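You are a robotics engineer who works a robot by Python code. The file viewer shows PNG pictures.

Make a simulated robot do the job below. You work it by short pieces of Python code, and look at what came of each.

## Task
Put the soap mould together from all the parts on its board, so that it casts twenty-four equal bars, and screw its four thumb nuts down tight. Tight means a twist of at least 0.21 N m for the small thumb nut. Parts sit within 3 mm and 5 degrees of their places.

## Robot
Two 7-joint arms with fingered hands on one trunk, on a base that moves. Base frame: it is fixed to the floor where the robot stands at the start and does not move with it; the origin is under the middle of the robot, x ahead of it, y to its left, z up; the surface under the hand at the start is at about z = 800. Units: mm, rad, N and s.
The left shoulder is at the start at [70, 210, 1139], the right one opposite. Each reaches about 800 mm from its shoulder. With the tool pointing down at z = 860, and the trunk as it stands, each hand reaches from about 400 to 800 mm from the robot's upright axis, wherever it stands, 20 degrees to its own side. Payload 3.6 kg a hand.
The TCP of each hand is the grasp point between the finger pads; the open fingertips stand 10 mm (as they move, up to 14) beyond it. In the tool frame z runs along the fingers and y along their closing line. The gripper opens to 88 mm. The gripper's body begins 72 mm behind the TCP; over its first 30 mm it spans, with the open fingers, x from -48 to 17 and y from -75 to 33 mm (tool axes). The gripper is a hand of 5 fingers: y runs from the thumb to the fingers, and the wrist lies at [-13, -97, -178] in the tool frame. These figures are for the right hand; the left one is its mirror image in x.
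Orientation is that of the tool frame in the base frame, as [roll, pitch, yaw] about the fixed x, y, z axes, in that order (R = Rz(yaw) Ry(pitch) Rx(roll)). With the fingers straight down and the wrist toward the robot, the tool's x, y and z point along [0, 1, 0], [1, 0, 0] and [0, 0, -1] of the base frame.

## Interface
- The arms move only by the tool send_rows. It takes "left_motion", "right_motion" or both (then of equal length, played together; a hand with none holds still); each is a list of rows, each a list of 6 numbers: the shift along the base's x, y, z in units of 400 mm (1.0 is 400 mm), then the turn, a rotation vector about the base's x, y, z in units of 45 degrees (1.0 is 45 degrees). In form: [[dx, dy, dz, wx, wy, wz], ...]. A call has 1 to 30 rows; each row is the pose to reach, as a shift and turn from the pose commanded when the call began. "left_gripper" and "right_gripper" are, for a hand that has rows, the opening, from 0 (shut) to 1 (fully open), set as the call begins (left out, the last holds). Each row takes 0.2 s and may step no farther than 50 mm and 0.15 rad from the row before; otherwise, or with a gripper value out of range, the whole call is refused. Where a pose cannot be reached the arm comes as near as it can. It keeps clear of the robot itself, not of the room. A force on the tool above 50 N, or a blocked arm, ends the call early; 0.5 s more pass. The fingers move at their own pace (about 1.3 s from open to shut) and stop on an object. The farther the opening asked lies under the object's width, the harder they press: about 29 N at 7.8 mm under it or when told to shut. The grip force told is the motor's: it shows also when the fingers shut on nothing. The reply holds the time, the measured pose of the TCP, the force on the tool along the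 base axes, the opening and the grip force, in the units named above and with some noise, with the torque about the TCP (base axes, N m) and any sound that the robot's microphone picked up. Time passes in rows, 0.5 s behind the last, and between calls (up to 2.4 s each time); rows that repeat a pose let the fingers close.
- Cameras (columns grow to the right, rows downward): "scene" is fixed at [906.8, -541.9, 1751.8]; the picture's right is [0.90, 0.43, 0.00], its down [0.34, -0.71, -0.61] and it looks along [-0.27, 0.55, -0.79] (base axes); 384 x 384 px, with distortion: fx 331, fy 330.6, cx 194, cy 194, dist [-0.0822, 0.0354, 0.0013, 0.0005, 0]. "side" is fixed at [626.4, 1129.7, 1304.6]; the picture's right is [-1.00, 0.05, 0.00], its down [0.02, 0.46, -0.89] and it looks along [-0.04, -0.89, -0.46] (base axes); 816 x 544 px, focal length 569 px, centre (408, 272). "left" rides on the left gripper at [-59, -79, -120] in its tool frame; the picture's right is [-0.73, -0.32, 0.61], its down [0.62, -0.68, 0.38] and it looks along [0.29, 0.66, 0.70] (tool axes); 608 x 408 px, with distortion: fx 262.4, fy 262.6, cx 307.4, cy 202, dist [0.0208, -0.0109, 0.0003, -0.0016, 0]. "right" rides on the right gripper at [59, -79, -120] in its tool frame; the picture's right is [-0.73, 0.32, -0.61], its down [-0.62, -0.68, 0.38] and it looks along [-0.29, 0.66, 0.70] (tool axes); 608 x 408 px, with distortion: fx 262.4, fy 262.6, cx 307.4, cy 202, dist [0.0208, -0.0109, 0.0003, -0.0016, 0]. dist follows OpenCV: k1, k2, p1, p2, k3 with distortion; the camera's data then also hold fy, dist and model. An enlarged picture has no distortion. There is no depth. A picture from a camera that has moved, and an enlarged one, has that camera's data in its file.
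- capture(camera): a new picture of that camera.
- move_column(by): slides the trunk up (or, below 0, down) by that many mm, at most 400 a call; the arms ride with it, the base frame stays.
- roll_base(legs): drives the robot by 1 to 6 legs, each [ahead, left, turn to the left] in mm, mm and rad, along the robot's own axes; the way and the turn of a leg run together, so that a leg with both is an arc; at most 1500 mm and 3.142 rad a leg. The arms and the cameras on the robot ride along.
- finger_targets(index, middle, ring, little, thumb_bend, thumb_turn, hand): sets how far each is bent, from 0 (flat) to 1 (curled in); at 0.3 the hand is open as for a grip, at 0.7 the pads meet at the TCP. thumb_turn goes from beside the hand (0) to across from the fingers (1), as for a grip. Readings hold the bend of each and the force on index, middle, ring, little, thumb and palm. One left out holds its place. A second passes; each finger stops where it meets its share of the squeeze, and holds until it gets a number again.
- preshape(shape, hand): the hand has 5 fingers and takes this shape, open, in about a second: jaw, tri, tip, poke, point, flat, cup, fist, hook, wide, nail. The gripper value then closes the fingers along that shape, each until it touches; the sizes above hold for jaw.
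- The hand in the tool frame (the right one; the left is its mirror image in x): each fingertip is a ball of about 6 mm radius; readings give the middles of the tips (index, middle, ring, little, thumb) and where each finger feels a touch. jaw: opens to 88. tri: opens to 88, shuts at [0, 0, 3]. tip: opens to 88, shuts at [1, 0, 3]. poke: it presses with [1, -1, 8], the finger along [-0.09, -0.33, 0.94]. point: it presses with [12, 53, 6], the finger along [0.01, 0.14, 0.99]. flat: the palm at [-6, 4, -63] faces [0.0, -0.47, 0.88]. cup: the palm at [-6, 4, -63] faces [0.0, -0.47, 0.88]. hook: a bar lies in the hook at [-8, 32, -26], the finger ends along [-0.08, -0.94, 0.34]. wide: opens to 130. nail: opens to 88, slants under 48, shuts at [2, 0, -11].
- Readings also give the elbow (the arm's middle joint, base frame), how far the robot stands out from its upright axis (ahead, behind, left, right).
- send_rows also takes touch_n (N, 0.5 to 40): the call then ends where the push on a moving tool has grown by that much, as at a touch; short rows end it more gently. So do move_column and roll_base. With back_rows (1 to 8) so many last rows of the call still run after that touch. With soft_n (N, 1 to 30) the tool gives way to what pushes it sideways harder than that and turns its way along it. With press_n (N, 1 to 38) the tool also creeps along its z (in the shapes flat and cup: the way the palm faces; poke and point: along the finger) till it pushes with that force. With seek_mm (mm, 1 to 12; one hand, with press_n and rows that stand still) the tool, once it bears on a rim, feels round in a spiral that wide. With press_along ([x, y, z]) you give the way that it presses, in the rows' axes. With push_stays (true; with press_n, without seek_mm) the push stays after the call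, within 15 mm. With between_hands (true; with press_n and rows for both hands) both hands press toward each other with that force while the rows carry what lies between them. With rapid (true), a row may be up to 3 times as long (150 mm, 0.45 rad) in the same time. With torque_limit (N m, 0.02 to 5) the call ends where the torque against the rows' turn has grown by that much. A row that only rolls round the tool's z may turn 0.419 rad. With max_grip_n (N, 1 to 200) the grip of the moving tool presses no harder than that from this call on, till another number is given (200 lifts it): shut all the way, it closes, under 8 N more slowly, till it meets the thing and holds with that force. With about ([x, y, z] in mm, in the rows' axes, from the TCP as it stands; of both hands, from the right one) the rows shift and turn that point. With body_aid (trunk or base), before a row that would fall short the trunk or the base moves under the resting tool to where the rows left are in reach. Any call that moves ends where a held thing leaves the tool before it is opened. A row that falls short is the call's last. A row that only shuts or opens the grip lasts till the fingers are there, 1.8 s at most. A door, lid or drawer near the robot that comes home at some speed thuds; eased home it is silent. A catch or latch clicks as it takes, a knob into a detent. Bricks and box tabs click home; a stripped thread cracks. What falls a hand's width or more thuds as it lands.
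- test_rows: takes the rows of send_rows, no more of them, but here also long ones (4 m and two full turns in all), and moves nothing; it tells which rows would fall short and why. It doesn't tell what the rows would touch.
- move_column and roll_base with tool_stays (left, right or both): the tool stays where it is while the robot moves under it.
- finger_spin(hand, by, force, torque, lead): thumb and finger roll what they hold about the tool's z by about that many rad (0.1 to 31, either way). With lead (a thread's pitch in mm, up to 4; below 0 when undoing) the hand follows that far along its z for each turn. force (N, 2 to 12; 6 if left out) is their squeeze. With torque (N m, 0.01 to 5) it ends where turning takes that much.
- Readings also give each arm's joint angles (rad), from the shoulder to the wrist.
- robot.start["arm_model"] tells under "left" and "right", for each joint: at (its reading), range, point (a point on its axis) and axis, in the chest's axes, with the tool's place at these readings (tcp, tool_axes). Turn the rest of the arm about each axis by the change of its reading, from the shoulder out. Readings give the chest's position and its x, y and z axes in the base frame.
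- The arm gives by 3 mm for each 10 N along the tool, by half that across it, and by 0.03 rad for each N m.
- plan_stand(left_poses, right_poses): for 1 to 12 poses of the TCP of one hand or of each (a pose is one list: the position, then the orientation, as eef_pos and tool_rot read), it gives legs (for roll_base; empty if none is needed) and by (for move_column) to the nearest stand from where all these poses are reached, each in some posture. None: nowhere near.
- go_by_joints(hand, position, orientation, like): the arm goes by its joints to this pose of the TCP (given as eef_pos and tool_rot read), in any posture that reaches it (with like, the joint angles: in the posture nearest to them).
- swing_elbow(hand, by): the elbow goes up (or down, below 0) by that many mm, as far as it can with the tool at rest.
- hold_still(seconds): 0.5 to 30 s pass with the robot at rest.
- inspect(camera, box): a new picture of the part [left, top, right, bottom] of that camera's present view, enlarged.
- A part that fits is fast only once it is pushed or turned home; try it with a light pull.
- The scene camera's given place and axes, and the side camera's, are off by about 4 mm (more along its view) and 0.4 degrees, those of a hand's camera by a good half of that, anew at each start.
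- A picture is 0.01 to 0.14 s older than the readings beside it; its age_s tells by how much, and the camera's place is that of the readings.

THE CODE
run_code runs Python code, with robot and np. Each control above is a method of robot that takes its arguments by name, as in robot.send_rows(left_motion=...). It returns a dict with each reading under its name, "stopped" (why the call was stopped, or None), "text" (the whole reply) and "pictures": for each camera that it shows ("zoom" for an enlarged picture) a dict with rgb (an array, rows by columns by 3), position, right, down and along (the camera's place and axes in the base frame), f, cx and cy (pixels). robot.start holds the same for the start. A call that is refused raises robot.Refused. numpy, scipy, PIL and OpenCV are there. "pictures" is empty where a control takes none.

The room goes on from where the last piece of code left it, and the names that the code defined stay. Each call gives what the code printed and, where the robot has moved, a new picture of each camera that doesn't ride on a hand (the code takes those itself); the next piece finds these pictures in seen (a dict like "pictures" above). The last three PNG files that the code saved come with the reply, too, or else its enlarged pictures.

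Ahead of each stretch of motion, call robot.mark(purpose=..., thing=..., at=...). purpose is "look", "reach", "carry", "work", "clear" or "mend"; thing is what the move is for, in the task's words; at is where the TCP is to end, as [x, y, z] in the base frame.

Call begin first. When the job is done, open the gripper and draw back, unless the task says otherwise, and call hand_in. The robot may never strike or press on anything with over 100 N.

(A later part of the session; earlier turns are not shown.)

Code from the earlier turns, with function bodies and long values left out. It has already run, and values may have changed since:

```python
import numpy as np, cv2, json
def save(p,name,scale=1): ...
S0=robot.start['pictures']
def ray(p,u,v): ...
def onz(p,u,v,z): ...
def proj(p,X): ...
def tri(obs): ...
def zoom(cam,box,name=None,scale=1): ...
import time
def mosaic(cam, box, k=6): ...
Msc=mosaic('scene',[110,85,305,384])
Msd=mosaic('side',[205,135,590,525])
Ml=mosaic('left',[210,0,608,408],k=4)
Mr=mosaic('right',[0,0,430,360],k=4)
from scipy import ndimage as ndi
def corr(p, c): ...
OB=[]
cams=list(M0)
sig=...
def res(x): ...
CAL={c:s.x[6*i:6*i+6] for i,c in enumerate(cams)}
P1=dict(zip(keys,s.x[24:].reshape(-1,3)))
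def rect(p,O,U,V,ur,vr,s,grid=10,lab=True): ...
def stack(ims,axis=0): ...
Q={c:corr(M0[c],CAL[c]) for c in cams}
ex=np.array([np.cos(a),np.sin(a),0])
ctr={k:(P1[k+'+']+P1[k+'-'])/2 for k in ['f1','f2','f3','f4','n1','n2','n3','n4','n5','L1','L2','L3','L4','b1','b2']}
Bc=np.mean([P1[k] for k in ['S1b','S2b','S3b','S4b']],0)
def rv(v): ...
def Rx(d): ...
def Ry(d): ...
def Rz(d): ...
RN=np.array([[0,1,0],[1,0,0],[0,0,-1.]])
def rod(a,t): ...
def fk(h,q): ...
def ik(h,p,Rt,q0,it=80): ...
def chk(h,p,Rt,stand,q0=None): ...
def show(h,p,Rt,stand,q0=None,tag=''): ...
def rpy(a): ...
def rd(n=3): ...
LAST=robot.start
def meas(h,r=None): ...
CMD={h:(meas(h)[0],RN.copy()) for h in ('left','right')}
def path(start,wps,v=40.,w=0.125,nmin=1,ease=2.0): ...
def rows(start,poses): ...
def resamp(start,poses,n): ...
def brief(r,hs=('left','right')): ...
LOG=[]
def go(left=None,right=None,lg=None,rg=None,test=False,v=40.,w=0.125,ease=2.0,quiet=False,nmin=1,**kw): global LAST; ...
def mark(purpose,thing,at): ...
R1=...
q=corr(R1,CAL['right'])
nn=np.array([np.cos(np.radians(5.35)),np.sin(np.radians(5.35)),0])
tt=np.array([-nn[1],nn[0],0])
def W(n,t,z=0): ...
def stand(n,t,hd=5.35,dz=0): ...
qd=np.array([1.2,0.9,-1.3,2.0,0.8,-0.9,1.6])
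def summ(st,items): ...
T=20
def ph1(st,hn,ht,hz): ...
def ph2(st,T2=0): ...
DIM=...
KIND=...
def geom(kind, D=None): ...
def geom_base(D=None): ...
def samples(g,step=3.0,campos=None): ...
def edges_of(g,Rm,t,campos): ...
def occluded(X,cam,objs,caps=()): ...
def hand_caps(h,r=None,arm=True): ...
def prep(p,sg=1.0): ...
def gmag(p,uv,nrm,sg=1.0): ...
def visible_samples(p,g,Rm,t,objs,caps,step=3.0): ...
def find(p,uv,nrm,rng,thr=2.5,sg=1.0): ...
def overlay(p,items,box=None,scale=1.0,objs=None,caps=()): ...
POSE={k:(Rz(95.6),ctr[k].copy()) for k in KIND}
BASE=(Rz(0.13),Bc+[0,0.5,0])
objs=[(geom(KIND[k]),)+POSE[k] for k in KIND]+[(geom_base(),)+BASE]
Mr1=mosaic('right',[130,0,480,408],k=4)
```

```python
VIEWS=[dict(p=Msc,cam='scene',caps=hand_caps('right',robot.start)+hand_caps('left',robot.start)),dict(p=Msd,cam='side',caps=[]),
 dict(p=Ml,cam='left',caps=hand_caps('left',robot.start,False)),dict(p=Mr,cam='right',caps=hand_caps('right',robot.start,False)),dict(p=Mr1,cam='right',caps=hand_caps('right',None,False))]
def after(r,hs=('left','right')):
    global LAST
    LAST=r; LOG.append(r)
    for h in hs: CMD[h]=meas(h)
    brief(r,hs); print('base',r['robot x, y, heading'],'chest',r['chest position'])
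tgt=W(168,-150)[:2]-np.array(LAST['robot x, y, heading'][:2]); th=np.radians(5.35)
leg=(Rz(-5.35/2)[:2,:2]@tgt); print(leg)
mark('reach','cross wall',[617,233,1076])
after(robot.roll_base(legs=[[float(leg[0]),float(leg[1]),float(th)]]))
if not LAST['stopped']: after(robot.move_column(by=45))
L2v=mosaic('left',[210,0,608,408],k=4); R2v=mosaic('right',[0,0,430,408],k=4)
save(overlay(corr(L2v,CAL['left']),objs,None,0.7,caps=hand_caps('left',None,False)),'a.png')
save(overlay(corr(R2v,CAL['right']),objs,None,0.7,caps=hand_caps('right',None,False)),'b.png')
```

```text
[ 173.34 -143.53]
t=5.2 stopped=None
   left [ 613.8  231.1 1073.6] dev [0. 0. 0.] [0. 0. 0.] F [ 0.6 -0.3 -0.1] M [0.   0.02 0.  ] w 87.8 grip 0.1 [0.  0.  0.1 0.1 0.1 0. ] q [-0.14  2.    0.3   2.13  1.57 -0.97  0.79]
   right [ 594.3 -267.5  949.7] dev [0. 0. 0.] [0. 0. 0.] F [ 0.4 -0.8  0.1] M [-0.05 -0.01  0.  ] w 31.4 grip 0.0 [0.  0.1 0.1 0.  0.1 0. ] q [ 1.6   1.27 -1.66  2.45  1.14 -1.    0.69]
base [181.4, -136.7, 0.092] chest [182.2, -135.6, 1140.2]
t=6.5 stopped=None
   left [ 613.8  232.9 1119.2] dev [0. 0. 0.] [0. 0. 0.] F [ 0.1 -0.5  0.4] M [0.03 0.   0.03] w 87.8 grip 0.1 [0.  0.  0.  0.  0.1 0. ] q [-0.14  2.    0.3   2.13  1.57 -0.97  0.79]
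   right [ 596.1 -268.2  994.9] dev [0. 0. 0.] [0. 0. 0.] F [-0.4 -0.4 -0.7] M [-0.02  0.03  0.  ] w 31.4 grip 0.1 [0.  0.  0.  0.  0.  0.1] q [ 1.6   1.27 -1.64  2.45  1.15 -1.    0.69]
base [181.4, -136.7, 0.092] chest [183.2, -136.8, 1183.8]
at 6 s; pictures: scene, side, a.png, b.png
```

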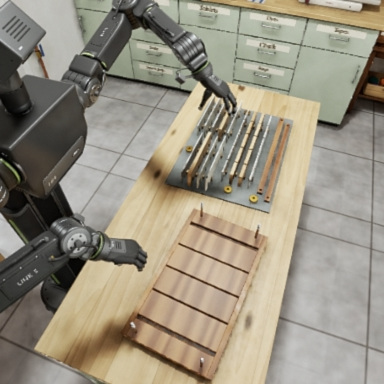

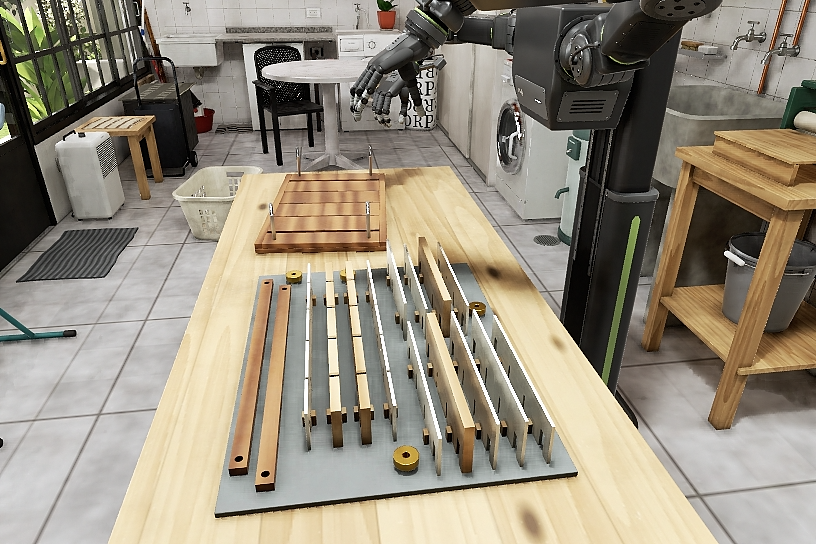

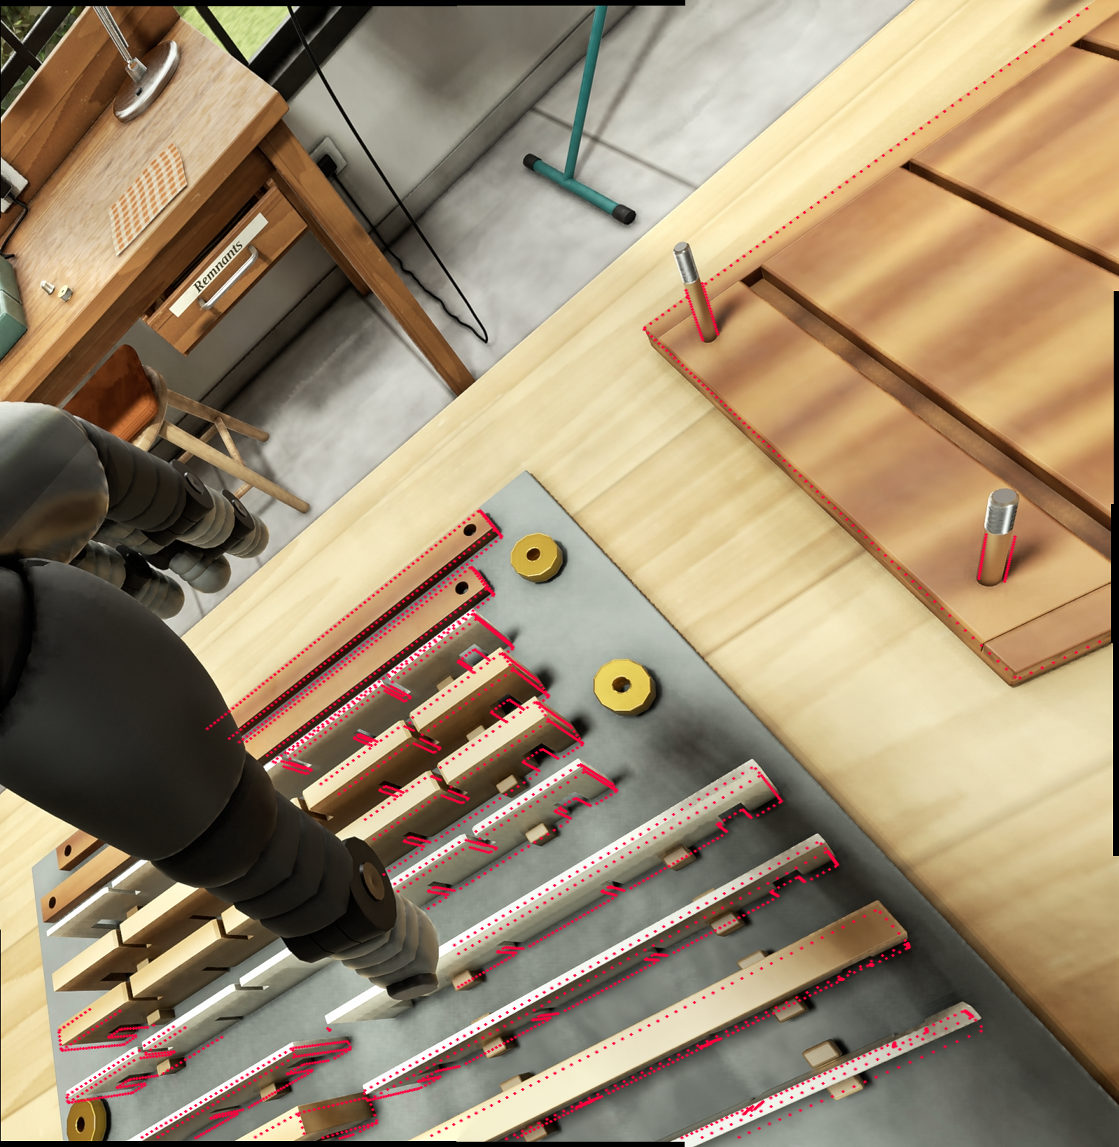

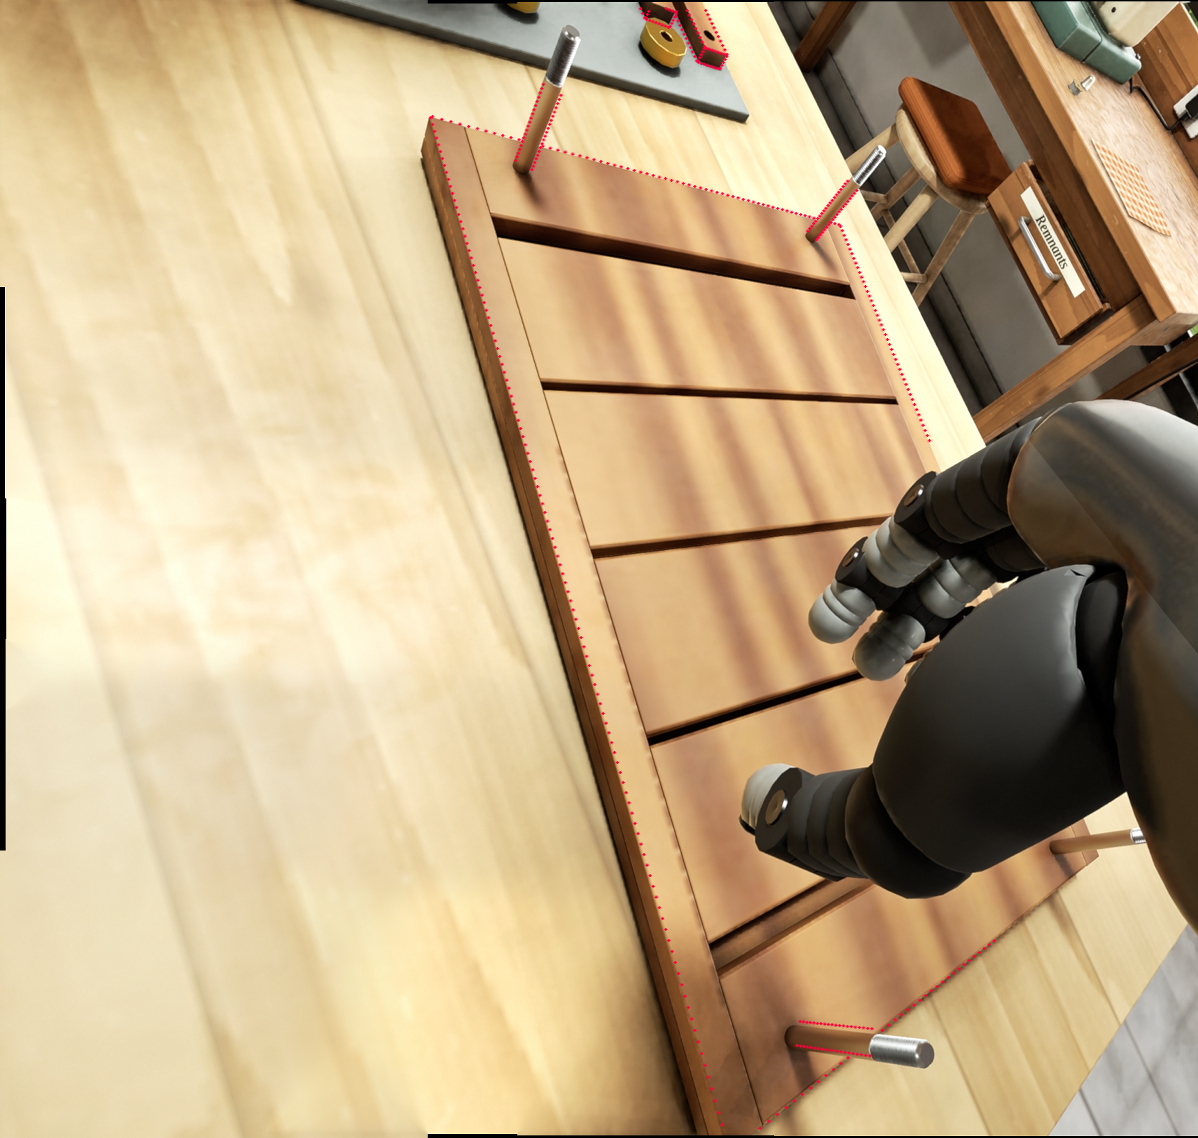

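```python
VIEWS+=[dict(p=L2v,cam='left',caps=hand_caps('left',None,False)),dict(p=R2v,cam='right',caps=hand_caps('right',None,False))]
from scipy.optimize import minimize
def score_pts(p,X,Tg,sg):
    uv=proj(p,X); tg=proj(p,X+Tg*0.5)-uv; tg/=np.linalg.norm(tg,axis=1)[:,None]+1e-9
    return np.minimum(gmag(p,uv,np.stack([-tg[:,1],tg[:,0]],1),sg)*sg,22.)
def world_samples(p,items,objs,caps,step=4.):
    Xs=[];Ts=[]
    for g,Rm,t in items:
        ie,s,Xl,uv,nr=visible_samples(p,g,Rm,t,objs,caps,step); E=edges_of(g,Rm,t,p['position']); d=E[ie,1]-E[ie,0]
        Xs.append(Xl@Rm.T+t); Ts.append((d/np.linalg.norm(d,axis=1)[:,None])@Rm.T)
    return np.concatenate(Xs),np.concatenate(Ts)
def coarse_cam(p,items,objs,caps,sc=(2,2,2,.3,.3,.3),n=600):
    X,Tg=world_samples(p,items,objs,caps,6.); sc=np.array(sc); rng=np.random.default_rng(0); mu=np.zeros(6); C=np.eye(6)
    for sg in (3.,3.,2.,2.,1.5,1.,1.):
        Z=rng.multivariate_normal(mu,C,n//4); Z[0]=mu
        f=np.array([np.sqrt(score_pts(corr(p,z*sc),X,Tg,sg)).mean()-0.002*z@z for z in Z]); el=Z[np.argsort(-f)[:n//30]]
        mu=el.mean(0); C=0.75*np.cov(el.T)+0.2*C
    return mu*sc
for V in VIEWS:
    V['own']=np.zeros(6)
    if V['cam'] in('left','right'): V['own']=coarse_cam(corr(V['p'],CAL[V['cam']]),objs,objs,V['caps']); print(V['cam'],V['own'])
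FREE=['Lc','Ll','H','G','tn','tk','sd','c1','c2','p1','p2','cl','Lb','Wb','Hb','sy','BW','BL']
PAR={'cal_'+c:CAL[c].copy() for c in cams}; PAR['base']=np.r_[BASE[1],0.13]; PAR['bz']=np.array([808.8]); PAR['dim']=np.array([DIM[k] for k in FREE])
for k in KIND: PAR['p_'+k]=np.r_[ctr[k][:2],95.6]
for i,V in enumerate(VIEWS):
    if V['cam'] in('left','right'): PAR['own%d'%i]=V['own']
def build(P):
    D=dict(DIM); D.update(zip(FREE,P['dim'])); G={kd:geom(kd,D) for kd in set(KIND.values())}
    ob={k:(G[KIND[k]],Rz(P['p_'+k][2]),np.r_[P['p_'+k][:2],P['bz'][0]+G[KIND[k]]['H']]) for k in KIND}
    ob['base']=(geom_base(D),Rz(P['base'][3]),P['base'][:3]); return ob
def viewcam(P,i): V=VIEWS[i]; return corr(V['p'],P['cal_'+V['cam']]+P.get('own%d'%i,0))
def flat(P): return np.concatenate([P[k] for k in P])
def unflat(x,P):
    o={};i=0
    for k in P: o[k]=x[i:i+len(P[k])].copy(); i+=len(P[k])
    return o
def BA(P,rngs=(5,3,2),wv=0.25):
    for rg in rngs:
        ob=build(P); M=[]
        for i,V in enumerate(VIEWS):
            p=viewcam(P,i); prep(V['p']); p['g1.0']=V['p']['g1.0']; ol=[ob[k] for k in V.get('has',ob)]
            for k in V.get('has',ob):
                g,Rm,t=ob[k]; ie,s,Xl,uv,nr=visible_samples(p,g,Rm,t,ol,V['caps'],5. if k!='base' else 2.)
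                if len(ie)<3: continue
                q,ok,gm=find(p,uv,nr,rg); M.append((i,k,ie[ok],s[ok],q[ok],nr[ok]))
        def res(x):
            Pn=unflat(x,P); ob=build(Pn); pc=[viewcam(Pn,i) for i in range(len(VIEWS))]; r=[]
            for i,k,ie,s,q,nr in M:
                g,Rm,t=ob[k]; E=edges_of(g,Rm,t,pc[i]['position']); X=(E[ie,0]+(E[ie,1]-E[ie,0])*s[:,None])@Rm.T+t
                r.append(((proj(pc[i],X)-q)*nr).sum(1) if len(ie) else np.zeros(0))
            pr=[Pn['cal_'+c]/sig[c] for c in cams]+[Pn[k]/[.8,.8,.8,.12,.12,.12] for k in Pn if k.startswith('own')]
            return np.concatenate(r),np.concatenate(pr)
        x=flat(P)
        for it in range(2):
            r,pr=res(x); w=wv/np.sqrt(1+(r/0.8)**2); f0=np.r_[r*w,pr]; J=np.zeros((len(f0),len(x)))
            for j in range(len(x)):
                y=x.copy(); y[j]+=0.01; r2,pr2=res(y); J[:,j]=(np.r_[r2*w,pr2]-f0)/0.01
            Hs=J.T@J+1e-4*np.eye(len(x)); x=x-np.linalg.solve(Hs,J.T@f0)
        P=unflat(x,P); r,pr=res(x); print(rg,len(r),'med',np.median(np.abs(r)).round(2),'prior',(pr@pr).round(1),len(pr))
    return P,unflat(np.sqrt(np.diag(np.linalg.inv(Hs))),P)
t=time.time(); PAR,SD=BA(PAR); print(time.time()-t)
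for k in PAR: print(k,PAR[k],SD[k] if k in('base','bz') or 'cal' in k else '')
print(dict(zip(FREE,PAR['dim'].round(2))))
```

```text
left [ 0.29  1.19 -0.13  0.14 -0.03 -0.1 ]
right [ 1.86 -0.15  0.53  0.05 -0.25  0.08]
right [-0.72 -0.84 -1.01  0.08  0.09 -0.14]
left [-0.82  4.03 -1.07  0.14  0.08 -0.07]
right [-0.13 -1.77  0.77 -0.09  0.06 -0.03]
5 18780 med 0.31 prior 14.9 54
3 18585 med 0.28 prior 14.4 54
2 18395 med 0.27 prior 14.3 54
19.481679439544678
cal_scene [-1.67  2.87 -1.41  0.68  0.42 -0.11] [1.91 1.64 2.43 0.06 0.08 0.09]
cal_side [ 0.36  1.22 -3.04 -0.2  -0.11 -0.15] [2.3  1.77 2.97 0.02 0.09 0.05]
cal_left [-1.4   1.95 -0.94 -0.06 -0.23 -0.07] [1.43 1.37 1.41 0.1  0.1  0.1 ]
cal_right [ 0.85 -0.78  1.43 -0.22  0.06  0.08] [1.37 1.3  1.35 0.1  0.09 0.1 ]
base [ 756.45 -166.47  823.79    0.17] [1.27 1.18 1.72 0.1 ]
bz [807.7] [1.74]
dim [238.04 388.09  55.65  12.02   3.89  11.86  28.45  31.03  97.14  84.07
 172.14   1.08 452.22  19.73  11.67 212.25 135.05 231.89] 
p_f1 [512.93 275.44  95.66] 
p_f3 [576.72 281.73  95.67] 
p_n1 [454.35 541.19  95.66] 
p_n5 [581.87 553.93  95.67] 
p_f2 [544.82 278.62  95.67] 
p_n4 [549.99 550.63  95.67] 
p_f4 [608.59 284.93  95.68] 
p_n2 [486.23 544.37  95.67] 
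p_n3 [518.1  547.53  95.67] 
p_L1 [637.05 423.55  95.67] 
p_L4 [738.7  433.6   95.67] 
p_L2 [670.93 426.89  95.68] 
p_L3 [704.89 430.31  95.69] 
p_b1 [782.42 460.68  95.51] 
p_b2 [817.01 436.88  95.66] 
own2 [ 0.17 -0.68  0.21  0.   -0.05 -0.02] 
own3 [ 0.15 -0.19  0.27 -0.04 -0.02  0.03] 
own4 [-0.29 -0.24 -0.47  0.03 -0.02  0.02] 
own5 [-0.34  0.91 -0.33 -0.01  0.    0.01] 
own6 [ 0.24  0.34  0.38 -0.05  0.06 -0.03] 
{'Lc': np.float64(238.04), 'Ll': np.float64(388.09), 'H': np.float64(55.65), 'G': np.float64(12.02), 'tn': np.float64(3.89), 'tk': np.float64(11.86), 'sd': np.float64(28.45), 'c1': np.float64(31.03), 'c2': np.float64(97.14), 'p1': np.float64(84.07), 'p2': np.float64(172.14), 'cl': np.float64(1.08), 'Lb': np.float64(452.22), 'Wb': np.float64(19.73), 'Hb': np.float64(11.67), 'sy': np.float64(212.25), 'BW': np.float64(135.05), 'BL': np.float64(231.89)}
at 6 s; pictures: none, as the robot has not moved
```

```python
DIM.update(Lc=238.,Ll=388.,H=55.6,G=12.,tn=4.,tk=12.,sd=28.4,c1=31.,c2=97.,p1=84.,p2=172.,cl=1.0,Lb=452.,Wb=20.,Hb=12.,sy=212.,BW=135.,BL=232.,GL=120.)
FREE=['H','sd','Hb']; PAR['dim']=np.array([DIM[k] for k in FREE])
PAR,SD=BA(PAR,(2,2))
def adopt():
    global OBJ,BASE
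    DIM.update(zip(FREE,PAR['dim'])); OBJ=build(PAR); BASE=OBJ['base'][1:]
    for c in cams: CAL[c]=PAR['cal_'+c]
    for k in ['cal_'+c for c in cams]+['base','bz','dim']: print(k,PAR[k],SD[k])
adopt()
bx,by=BASE[0][:,0],BASE[0][:,1]
pr=viewcam(PAR,6); ps=viewcam(PAR,0); pl=viewcam(PAR,5)
ims=[]
for p in (pr,ps):
    ims.append(stack([rect(p,BASE[1]+by*y-bx*120,by,-bx,(-12,12),(-14,6),10,2,False) for y in (-172,-84,0,84,172)],1))
ims.append(stack([rect(ps,BASE[1]+by*y+bx*120,by,-bx,(-12,12),(-6,14),10,2,False) for y in (-172,-84,0,84,172)],1))
ims.append(stack([rect(p,BASE[1]+by*y+bx*x,by,-bx,(-12,12),(-10,10),10,2,False) for p,y,x in ((pl,172,-60),(pl,172,120),(pl,84,120),(pr,172,120),(pr,84,120))],1))
save(stack(ims),'a.png')
z=zoom('right',[225,245,265,285],'b.png',1.5)
for k in ['N1','N2','N3','N4','S1t','S2t','S3t','S4t']:
    idx={'scene':0,'side':1,'left':2,'right':3}
    X,e=tri([(viewcam(PAR,idx[c]),u,v) for kk,c,u,v in OB if kk==k]); P1[k]=X; print(k,X,e,(X-BASE[1])@BASE[0])
```

```text
2 18446 med 0.3 prior 15.1 54
2 18385 med 0.3 prior 15.3 54
cal_scene [-1.59  2.91 -0.93  0.69  0.43 -0.12] [1.87 1.61 1.41 0.05 0.08 0.09]
cal_side [ 0.12  1.31 -2.69 -0.2  -0.11 -0.15] [2.29 1.45 1.27 0.02 0.09 0.05]
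cal_left [-1.45  1.82 -0.65 -0.06 -0.24 -0.07] [1.38 1.28 1.4  0.1  0.1  0.1 ]
cal_right [ 1.26 -1.06  1.62 -0.22  0.01  0.1 ] [1.35 1.24 1.34 0.1  0.09 0.1 ]
base [ 756.67 -166.19  823.8     0.16] [1.2  1.15 1.5  0.1 ]
bz [807.88] [1.5]
dim [55.45 28.39 11.42] [0.14 0.22 0.18]
N1 [475.39 327.46 822.64] [0.7, 0.4, 0.4] [-279.89  494.43   -1.16]
N2 [694.9  198.14 822.83] [0.4, 0.3, 0.2] [-60.75 364.5   -0.97]
N3 [792.99 199.92 822.55] [1.0, 0.5, 0.7, 0.2] [ 37.34 366.    -1.25]
N4 [606.26 652.44 822.73] [1.2, 0.7, 0.8] [-148.11  819.04   -1.06]
S1t [658.9   45.66 903.12] [0.4, 0.6, 0.6, 0.5] [-97.18 212.12  79.33]
S2t [852.94  46.58 903.12] [0.9, 0.5, 1.1] [ 96.86 212.5   79.32]
S3t [ 660.31 -378.24  901.88] [0.2, 0.9, 1.0] [ -96.95 -211.78   78.09]
S4t [ 853.9  -377.28  902.6 ] [0.1, 0.1] [  96.63 -211.36   78.8 ]
at 6 s; pictures: a.png, b.png
```

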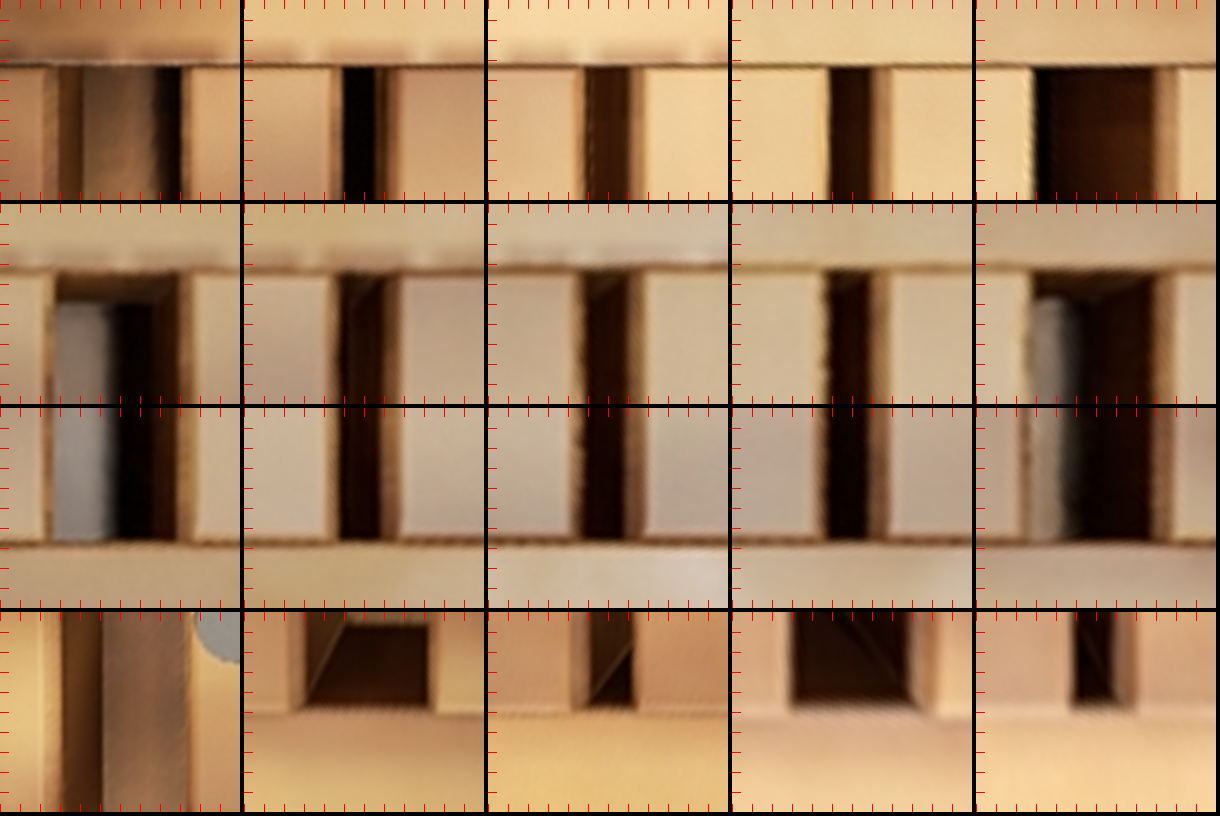

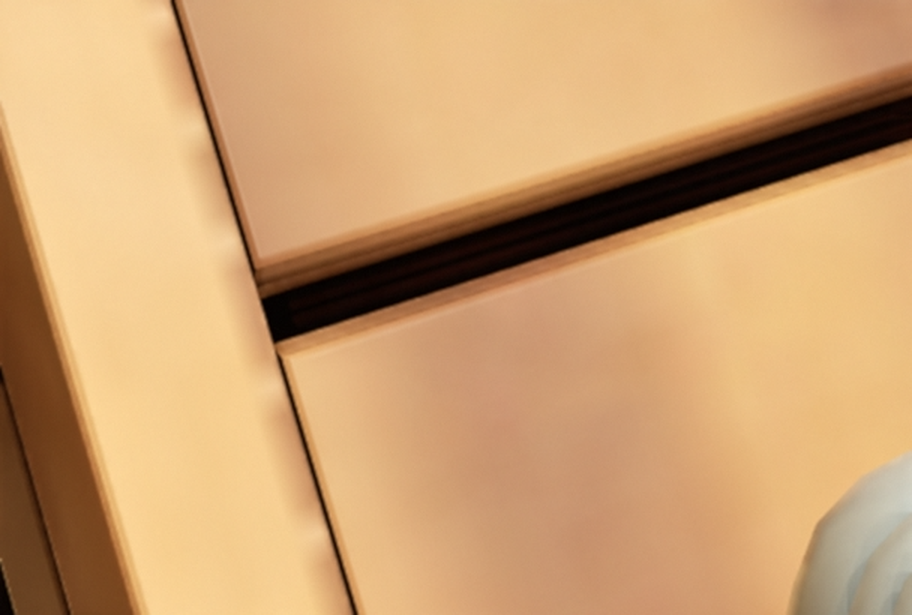

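```python
T=20.
def part(k): return OBJ[k][1],OBJ[k][2]
def pick_pose(k,T=20.,depth=13.,l=-4.):
    Rp,tp=part(k); a=np.degrees(np.arctan2(Rp[1,0],Rp[0,0]))-90
    return tp+Rp@[l,0,-depth],Rz(a)@Rx(T)@RN
def up(ps,dz): return (ps[0]+[0,0,dz],ps[1])
# turnover: the wall stands on end between the hands
HOc=W(655,-60,1075); RHO=Rz(5.35)@Rx(-90)@Rz(90)      # part axes there
def ho_wall(H): return RHO,HOc+RHO@[0,0,H/2]
def tool_for(Rp,tp,rel): # rel: part pose in the tool frame
    Rt=Rp@rel[0].T; return tp-Rt@rel[1],Rt
def rel_of(tool,Rp,tp): return tool[1].T@Rp,tool[1].T@(tp-tool[0])
def take_pose(Rp,tp,H,T=20.,depth=13.,l=-4.):
    return tp+Rp@[-l,0,-H+depth],Rp@RHO.T@Rz(5.35)@Rx(90-T)@RN
def groove_wall(y,H,lift=0): # turned over: part z down, old top edge in the groove
    Rp=BASE[0]@RG; return Rp,BASE[1]+BASE[0]@[0,y,-12+lift]
H=OBJ['n4'][0]['H']; pk=pick_pose('n4'); rel=rel_of(pk,*part('n4')); hoL=tool_for(*ho_wall(H),rel); hoR=take_pose(*ho_wall(H),H)
relR=rel_of(hoR,*ho_wall(H)); RG=np.round(Ry(-T)@Rz(90)@RN@relR[0],6); print(RG, relR[1], rel[1])
plR=tool_for(*groove_wall(-172,H,25),relR); print(pk[0],hoL[0],hoR[0],plR[0])
print(hoL[1],hoR[1])
go(left=[up(pk,70),pk,up(pk,60),(up(pk,150)[0]+[50,-100,0],Rx(-15)@pk[1]),hoL],test=True)
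go(right=[(hoR[0]-50*tt,hoR[1]),hoR,(hoR[0]-50*tt,hoR[1]),up(plR,60),plR],test=True)
st=(181.4,-136.7,5.27,45)
q=np.array(LAST['left_joint angles'])
for ps in [up(pk,70),pk,hoL]: q=show('left',*ps,st,q)
for ps in [up(pk,70),pk,hoL]: show('left',*ps,st,qd)
q=np.array(LAST['right_joint angles'])
for ps in [hoR,plR]: q=show('right',*ps,st,q)
```

```text
[[ 1.  0. -0.]
 [ 0. -1.  0.]
 [-0. -0. -1.]] [22.38 -0.   49.8 ] [  8.21  -0.   -10.85]
[550.64 546.71 862.33] [ 655.81   21.97 1079.  ] [ 659.67  -19.3  1071.  ] [ 761.15 -338.18  891.25]
[[-0.03  1.    0.09]
 [ 0.34  0.09 -0.94]
 [-0.94  0.   -0.34]] [[-0.03  1.   -0.09]
 [ 0.34  0.09  0.94]
 [ 0.94  0.   -0.34]]
29 rows; every row is in reach
left fingertips at the last pose, as now bent (base frame): [[704.0, 21.0, 1084.0], [705.0, 25.0, 1070.0], [704.0, 33.0, 1058.0], [700.0, 52.0, 1051.0], [605.0, 14.0, 1079.0]]
34 rows; every row is in reach
right fingertips at the last pose, as now bent (base frame): [[757.0, -317.0, 887.0], [770.0, -317.0, 892.0], [782.0, -316.0, 899.0], [791.0, -315.0, 913.0], [761.0, -360.0, 889.0]]
 left err 0.0 q [ 0.31  1.74 -0.78  1.51  1.43 -0.45 -0.05] minmargin 0.82@2 elbow [ 213.  383. 1222.]
 left err 0.0 q [ 0.29  1.6  -0.83  1.41  1.27 -0.36  0.03] minmargin 0.97@2 elbow [ 225.  386. 1177.]
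 left err 0.0 q [ 0.68  1.15 -0.74  2.16  1.42 -0.44  1.23] minmargin 0.36@4 elbow [ 312.  359. 1088.]
 left err 0.0 q [ 1.06  1.68 -1.39  1.51  1.34 -0.57 -0.1 ] minmargin 0.85@6 elbow [ 200.  385. 1193.]
 left err 0.0 q [ 0.93  1.59 -1.46  1.41  1.26 -0.38  0.02] minmargin 0.98@2 elbow [ 223.  386. 1174.]
 left err 0.0 q [ 1.09  1.25 -1.23  2.16  1.44 -0.26  1.3 ] minmargin 0.36@4 elbow [ 318.  370. 1138.]
 right err 0.0 q [ 1.03  0.63 -1.19  2.11  0.49 -0.69  2.09] minmargin 0.41@4 elbow [ 515. -478. 1059.]
 right err 0.0 q [ 1.47  1.03 -1.82  1.55 -1.05  0.67  1.72] minmargin 0.75@3 elbow [ 472. -572. 1159.]
at 6 s; pictures: scene, side
```

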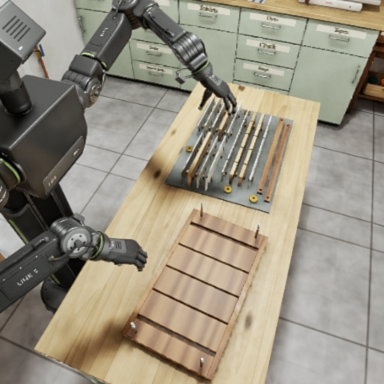

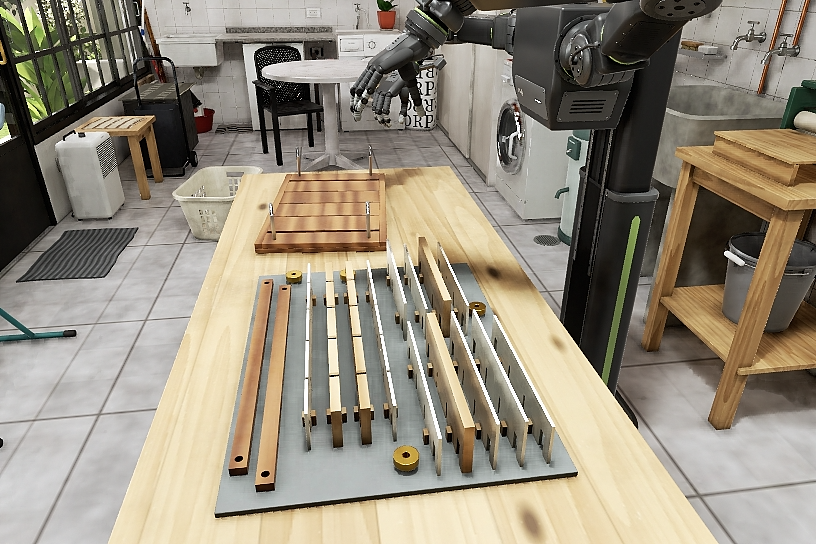

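```python
def take_pose(Rp,tp,H,T=20.,depth=13.,l=-4.):
    return tp+Rp@[l,0,-H+depth],Rp@RHO.T@Rz(5.35)@Rx(90-T)@RN
def look_at(cam,X,half,name=None,scale=1):
    p0=corr(robot.capture(camera=cam)['pictures'][cam] if cam in('left','right') else S0[cam],CAL[cam]); uv=proj(p0,X)[0]; d=(np.array(X)-p0['position'])@p0['along']; hh=half*p0['f']/d
    Hh,Ww=p0['rgb'].shape[:2]; hw=hh*Ww/Hh; u=np.clip(uv[0],hw,Ww-hw); v=np.clip(uv[1],hh,Hh-hh)
    return corr(zoom(cam,[float(u-hw),float(v-hh),float(u+hw),float(v+hh)],name,scale),CAL[cam])
def tips(h,r=None):
    r=r or LAST; p,Rm=meas(h,r); return p+np.array(r[h+'_fingertips'])@Rm.T
mark('reach','end wall',pk[0])
r=go(left=[up(pk,90),up(pk,35)+(25,)],lg=25/88)
print(np.array(r['left_fingertips']))
z=look_at('side',pk[0]+[0,0,45],70); im=z['rgb'].copy()
for u,v in proj(z,tips('left')): cv2.circle(im,(int(u),int(v)),int(6*z['f']/720),(255,0,0),1)
save(im,'a.png',1.5)
L3v=mosaic('left',[170,100,560,408],k=3)
save(overlay(corr(L3v,CAL['left']),list(OBJ.values()),None,1.0,caps=hand_caps('left',None,False)),'b.png')
```

```text
14 rows
t=10.4 stopped=None
  > left joints allow a turn about the tool's z of: [0.0, 0.0]
   left [549.5 543.3 898.1] dev [-1.14 -3.41  0.77] [-0.24  0.06 -0.35] F [-0.5 -0.6  0.2] M [-0.01  0.02  0.02] w 24.0 grip 0.1 [0.  0.  0.  0.  0.1 0. ] q [ 0.31  1.7  -0.82  1.5   1.34 -0.4   0.02]
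[[ -5.4  18.4   3.3]
 [  9.5  19.3   2.6]
 [ 22.8  18.7  -0.4]
 [ 35.6  20.9 -10.2]
 [  0.1 -19.4   3. ]]
at 10 s; pictures: scene, side, a.png, b.png
```

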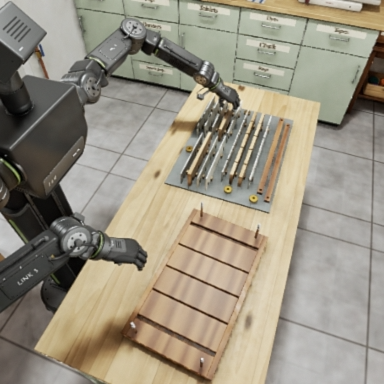

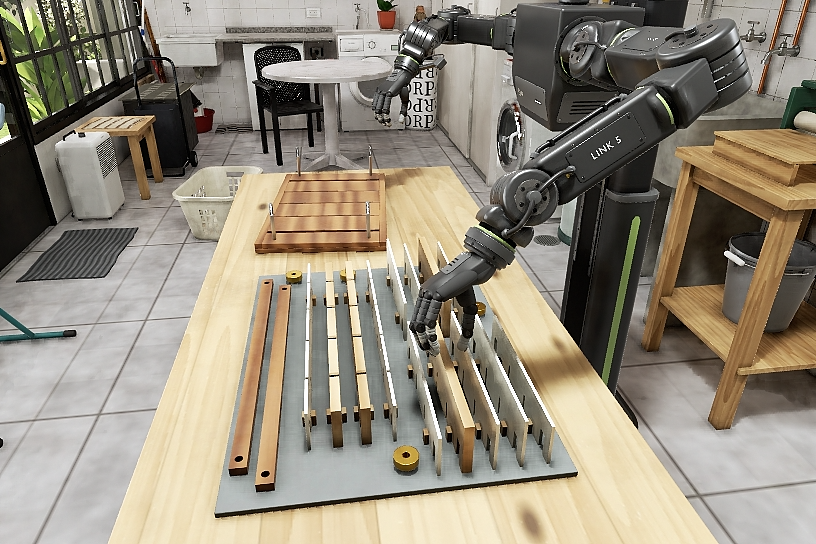

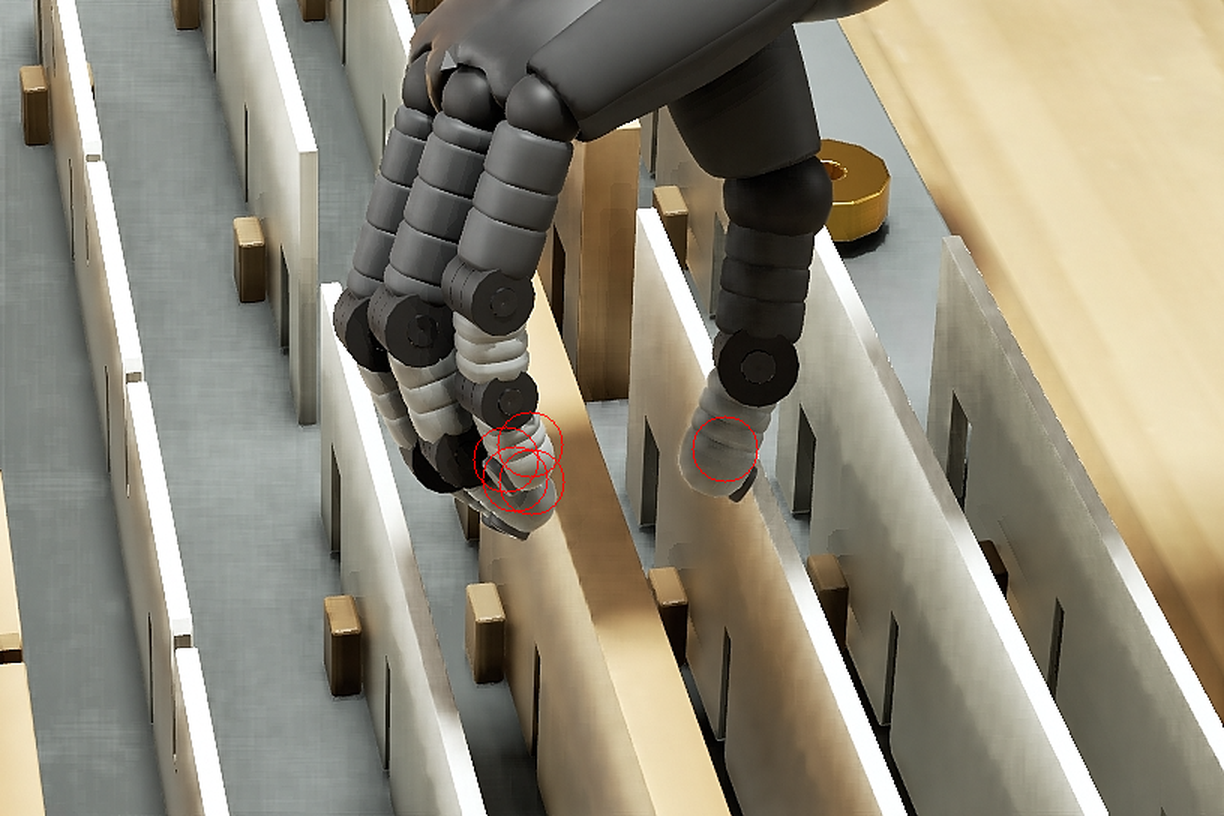

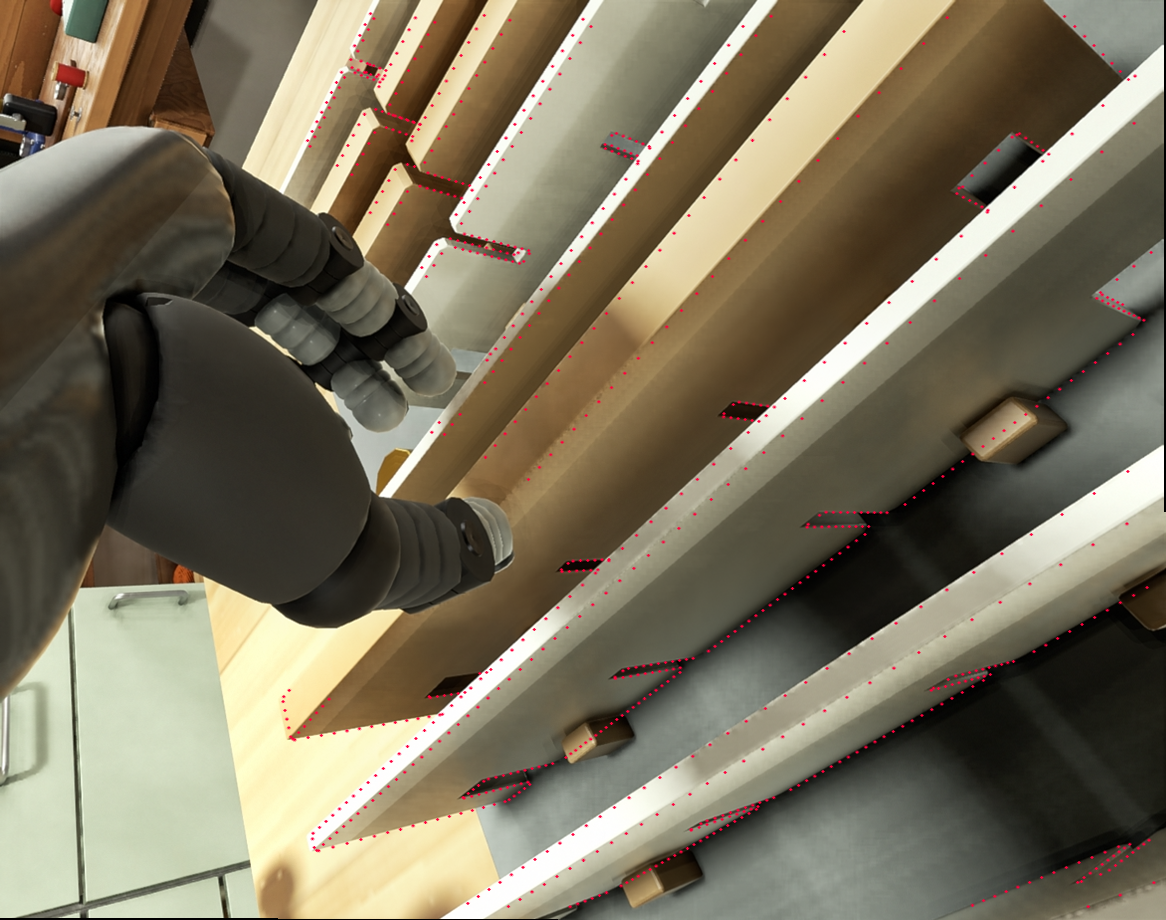

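```python
VIEWS.append(dict(p=L3v,cam='left',caps=hand_caps('left',None,False))); PAR['own%d'%(len(VIEWS)-1)]=np.zeros(6)
PAR,SD=BA(PAR,(5,3,2)); adopt(); print(PAR['own7'])
def in_tool(p,u,v,h,x):
    o,d=ray(p,u,v); t0,Rm=meas(h); o=Rm.T@(o-t0); d=Rm.T@d; return o+d*(x-o[0])/d[0]
q=corr(L3v,CAL['left'])
for nm,u,v,x in [('index tip',428,368,-5.4),('index DIP',406,307,-13),('index PIP',341,238,-17),('middle tip',378,400,9.5),('thumb IP',470,540,-9),('thumb tip',482,530,0)]: print(nm,in_tool(q,u,v,'left',x))
for nm,u,v,x in [('little DIP',510,400,43),('little PIP',503,301,45),('ring DIP',467,459,30),('ring PIP',419,331,32),('mid DIP',440,463,16),('mid PIP',365,327,17),('thumb IP',756,368,8),('thumb tip',718,458,0),('thumb nail',757,482,0)]: print(nm,in_tool(z,u/1.5,v/1.5,'left',x))
z2=look_at('side',pk[0]+[5,0,45],32,'a.png',1.5)
z3=look_at('scene',pk[0]+[5,0,45],60,'b.png',2.5)
```

```text
5 19616 med 0.32 prior 16.2 60
3 19390 med 0.3 prior 16.3 60
2 19078 med 0.29 prior 16.3 60
cal_scene [-1.66  2.95 -1.33  0.69  0.43 -0.11] [1.83 1.54 1.3  0.05 0.08 0.09]
cal_side [-0.03  0.78 -2.51 -0.2  -0.11 -0.16] [2.09 1.32 1.17 0.02 0.08 0.05]
cal_left [-1.09  1.47 -0.86 -0.07 -0.23 -0.07] [1.28 1.2  1.28 0.09 0.08 0.09]
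cal_right [ 1.59 -0.94  1.41 -0.22  0.01  0.11] [1.29 1.19 1.27 0.09 0.09 0.09]
base [ 756.66 -166.49  824.16    0.16] [1.19 1.08 1.36 0.09]
bz [808.31] [1.36]
dim [55.4  28.34 11.39] [0.13 0.2  0.18]
[ 0.51  0.04  0.23 -0.02  0.03 -0.02]
index tip [-5.4  16.11 -1.23]
index DIP [-13.    19.09 -16.02]
index PIP [-17.    20.14 -38.28]
middle tip [ 9.5  20.03  1.28]
thumb IP [ -9.   -30.1  -21.37]
thumb tip [  0.   -17.61   2.96]
little DIP [ 43.    25.15 -19.96]
little PIP [ 45.    25.96 -36.85]
ring DIP [30.   30.61 -7.18]
ring PIP [ 32.    37.94 -29.84]
mid DIP [16.   33.09 -3.01]
mid PIP [ 17.    44.88 -27.61]
thumb IP [  8.   -23.6  -13.09]
thumb tip [  0.   -18.15   4.46]
thumb nail [  0.   -24.93   9.32]
at 10 s; pictures: a.png, b.png
```

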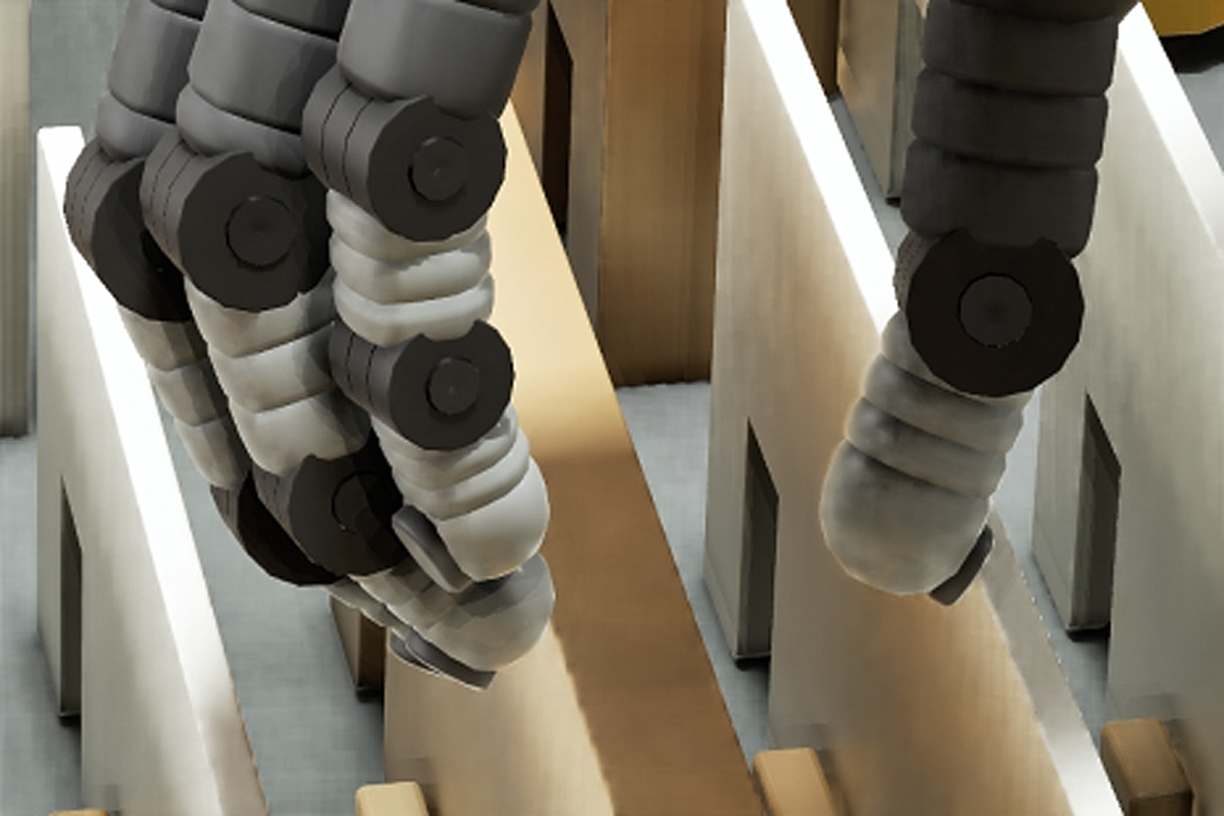

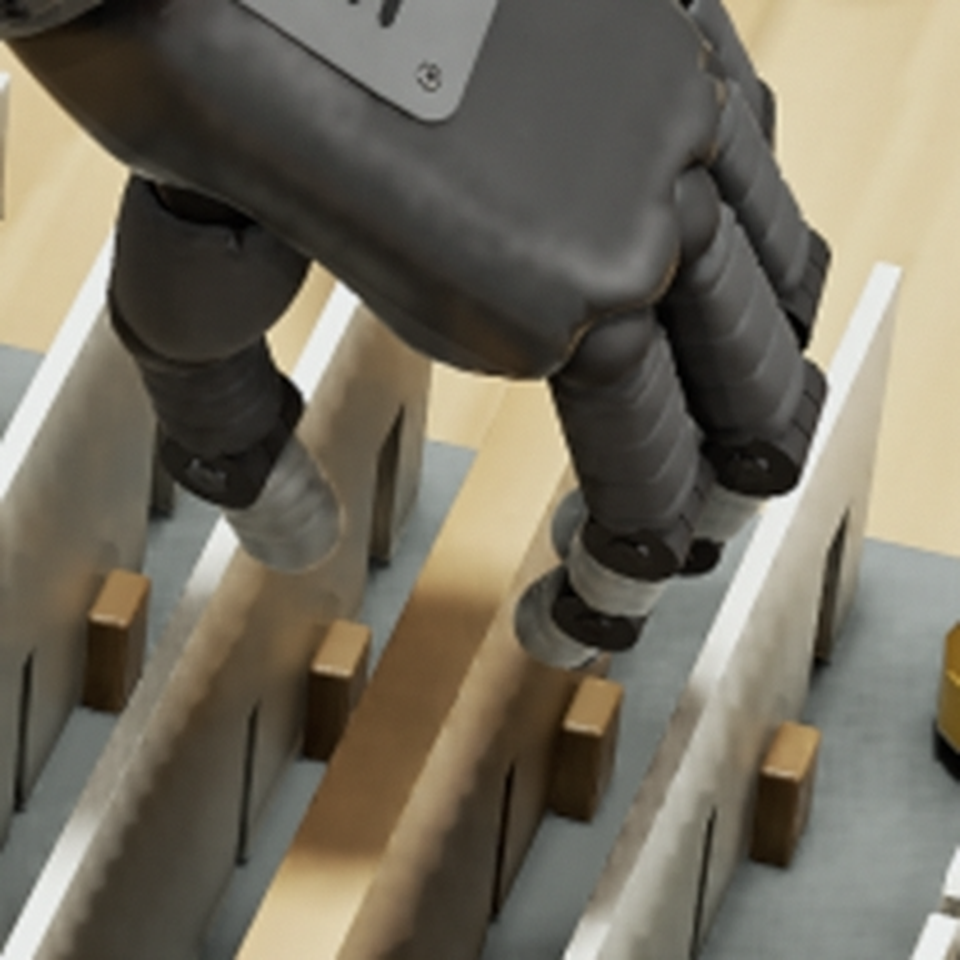

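```python
def camB(p): return np.stack([p['right'],p['down'],p['along']],1)
def true_pose(h,p_raw,own,r=None):
    a=corr(p_raw,CAL[h]); b=corr(p_raw,CAL[h]+own); dR=camB(b)@camB(a).T; m=meas(h,r)
    return b['position']+dR@(m[0]-a['position']),dR@m[1]
CMD['left']=true_pose('left',L3v,PAR['own7']); print(CMD['left'][0])
pk=pick_pose('n4',T=10,depth=9,l=-5); pk=(pk[0]+1.2*ex,pk[1])
mark('reach','end wall',pk[0])
r=go(left=[up(pk,18)+(14,),pk+(8,)],lg=20.5/88,touch_n=4,ease=1.0)
if not r['stopped']:
    r=go(left=[CMD['left']],lg=0)
print(np.array(r['left_fingertips']))
z2=look_at('side',pk[0]+[5,0,10],40,'a.png',1.5)
z3=look_at('left',pk[0],50,'b.png',1.5)
```

```text
[549.39 543.18 897.46]
5 rows
t=12.2 stopped=None
  > left joints allow a turn about the tool's z of: [0.873, 0.0]
   left [553.  547.4 867.7] dev [1.01 1.87 0.99] [ 0.27 -0.12  0.22] F [0.2 0.1 0.9] M [0.   0.03 0.02] w 20.3 grip 0.1 [0.  0.1 0.  0.  0.  0. ] q [ 0.34  1.58 -0.83  1.31  1.81 -0.44 -0.43]
2 rows
t=13.7 stopped=None
  > left joints allow a turn about the tool's z of: [0.873, 0.0]
   left [552.7 547.6 867.7] dev [0.71 2.07 0.99] [0.31 0.06 0.03] F [-1.  -0.9  0. ] M [ 0.    0.03 -0.1 ] w 2.3 grip 29.0 [15.2  6.1  6.3  0.1 28.6  0. ] q [ 0.34  1.58 -0.83  1.31  1.82 -0.44 -0.44]
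[[ -4.7   7.2   3.9]
 [  9.9   7.9   2.3]
 [ 22.5   7.7   1.2]
 [ 35.    3.1 -10.3]
 [ -0.2 -10.6   3.6]]
at 14 s; pictures: scene, side, a.png, b.png
```

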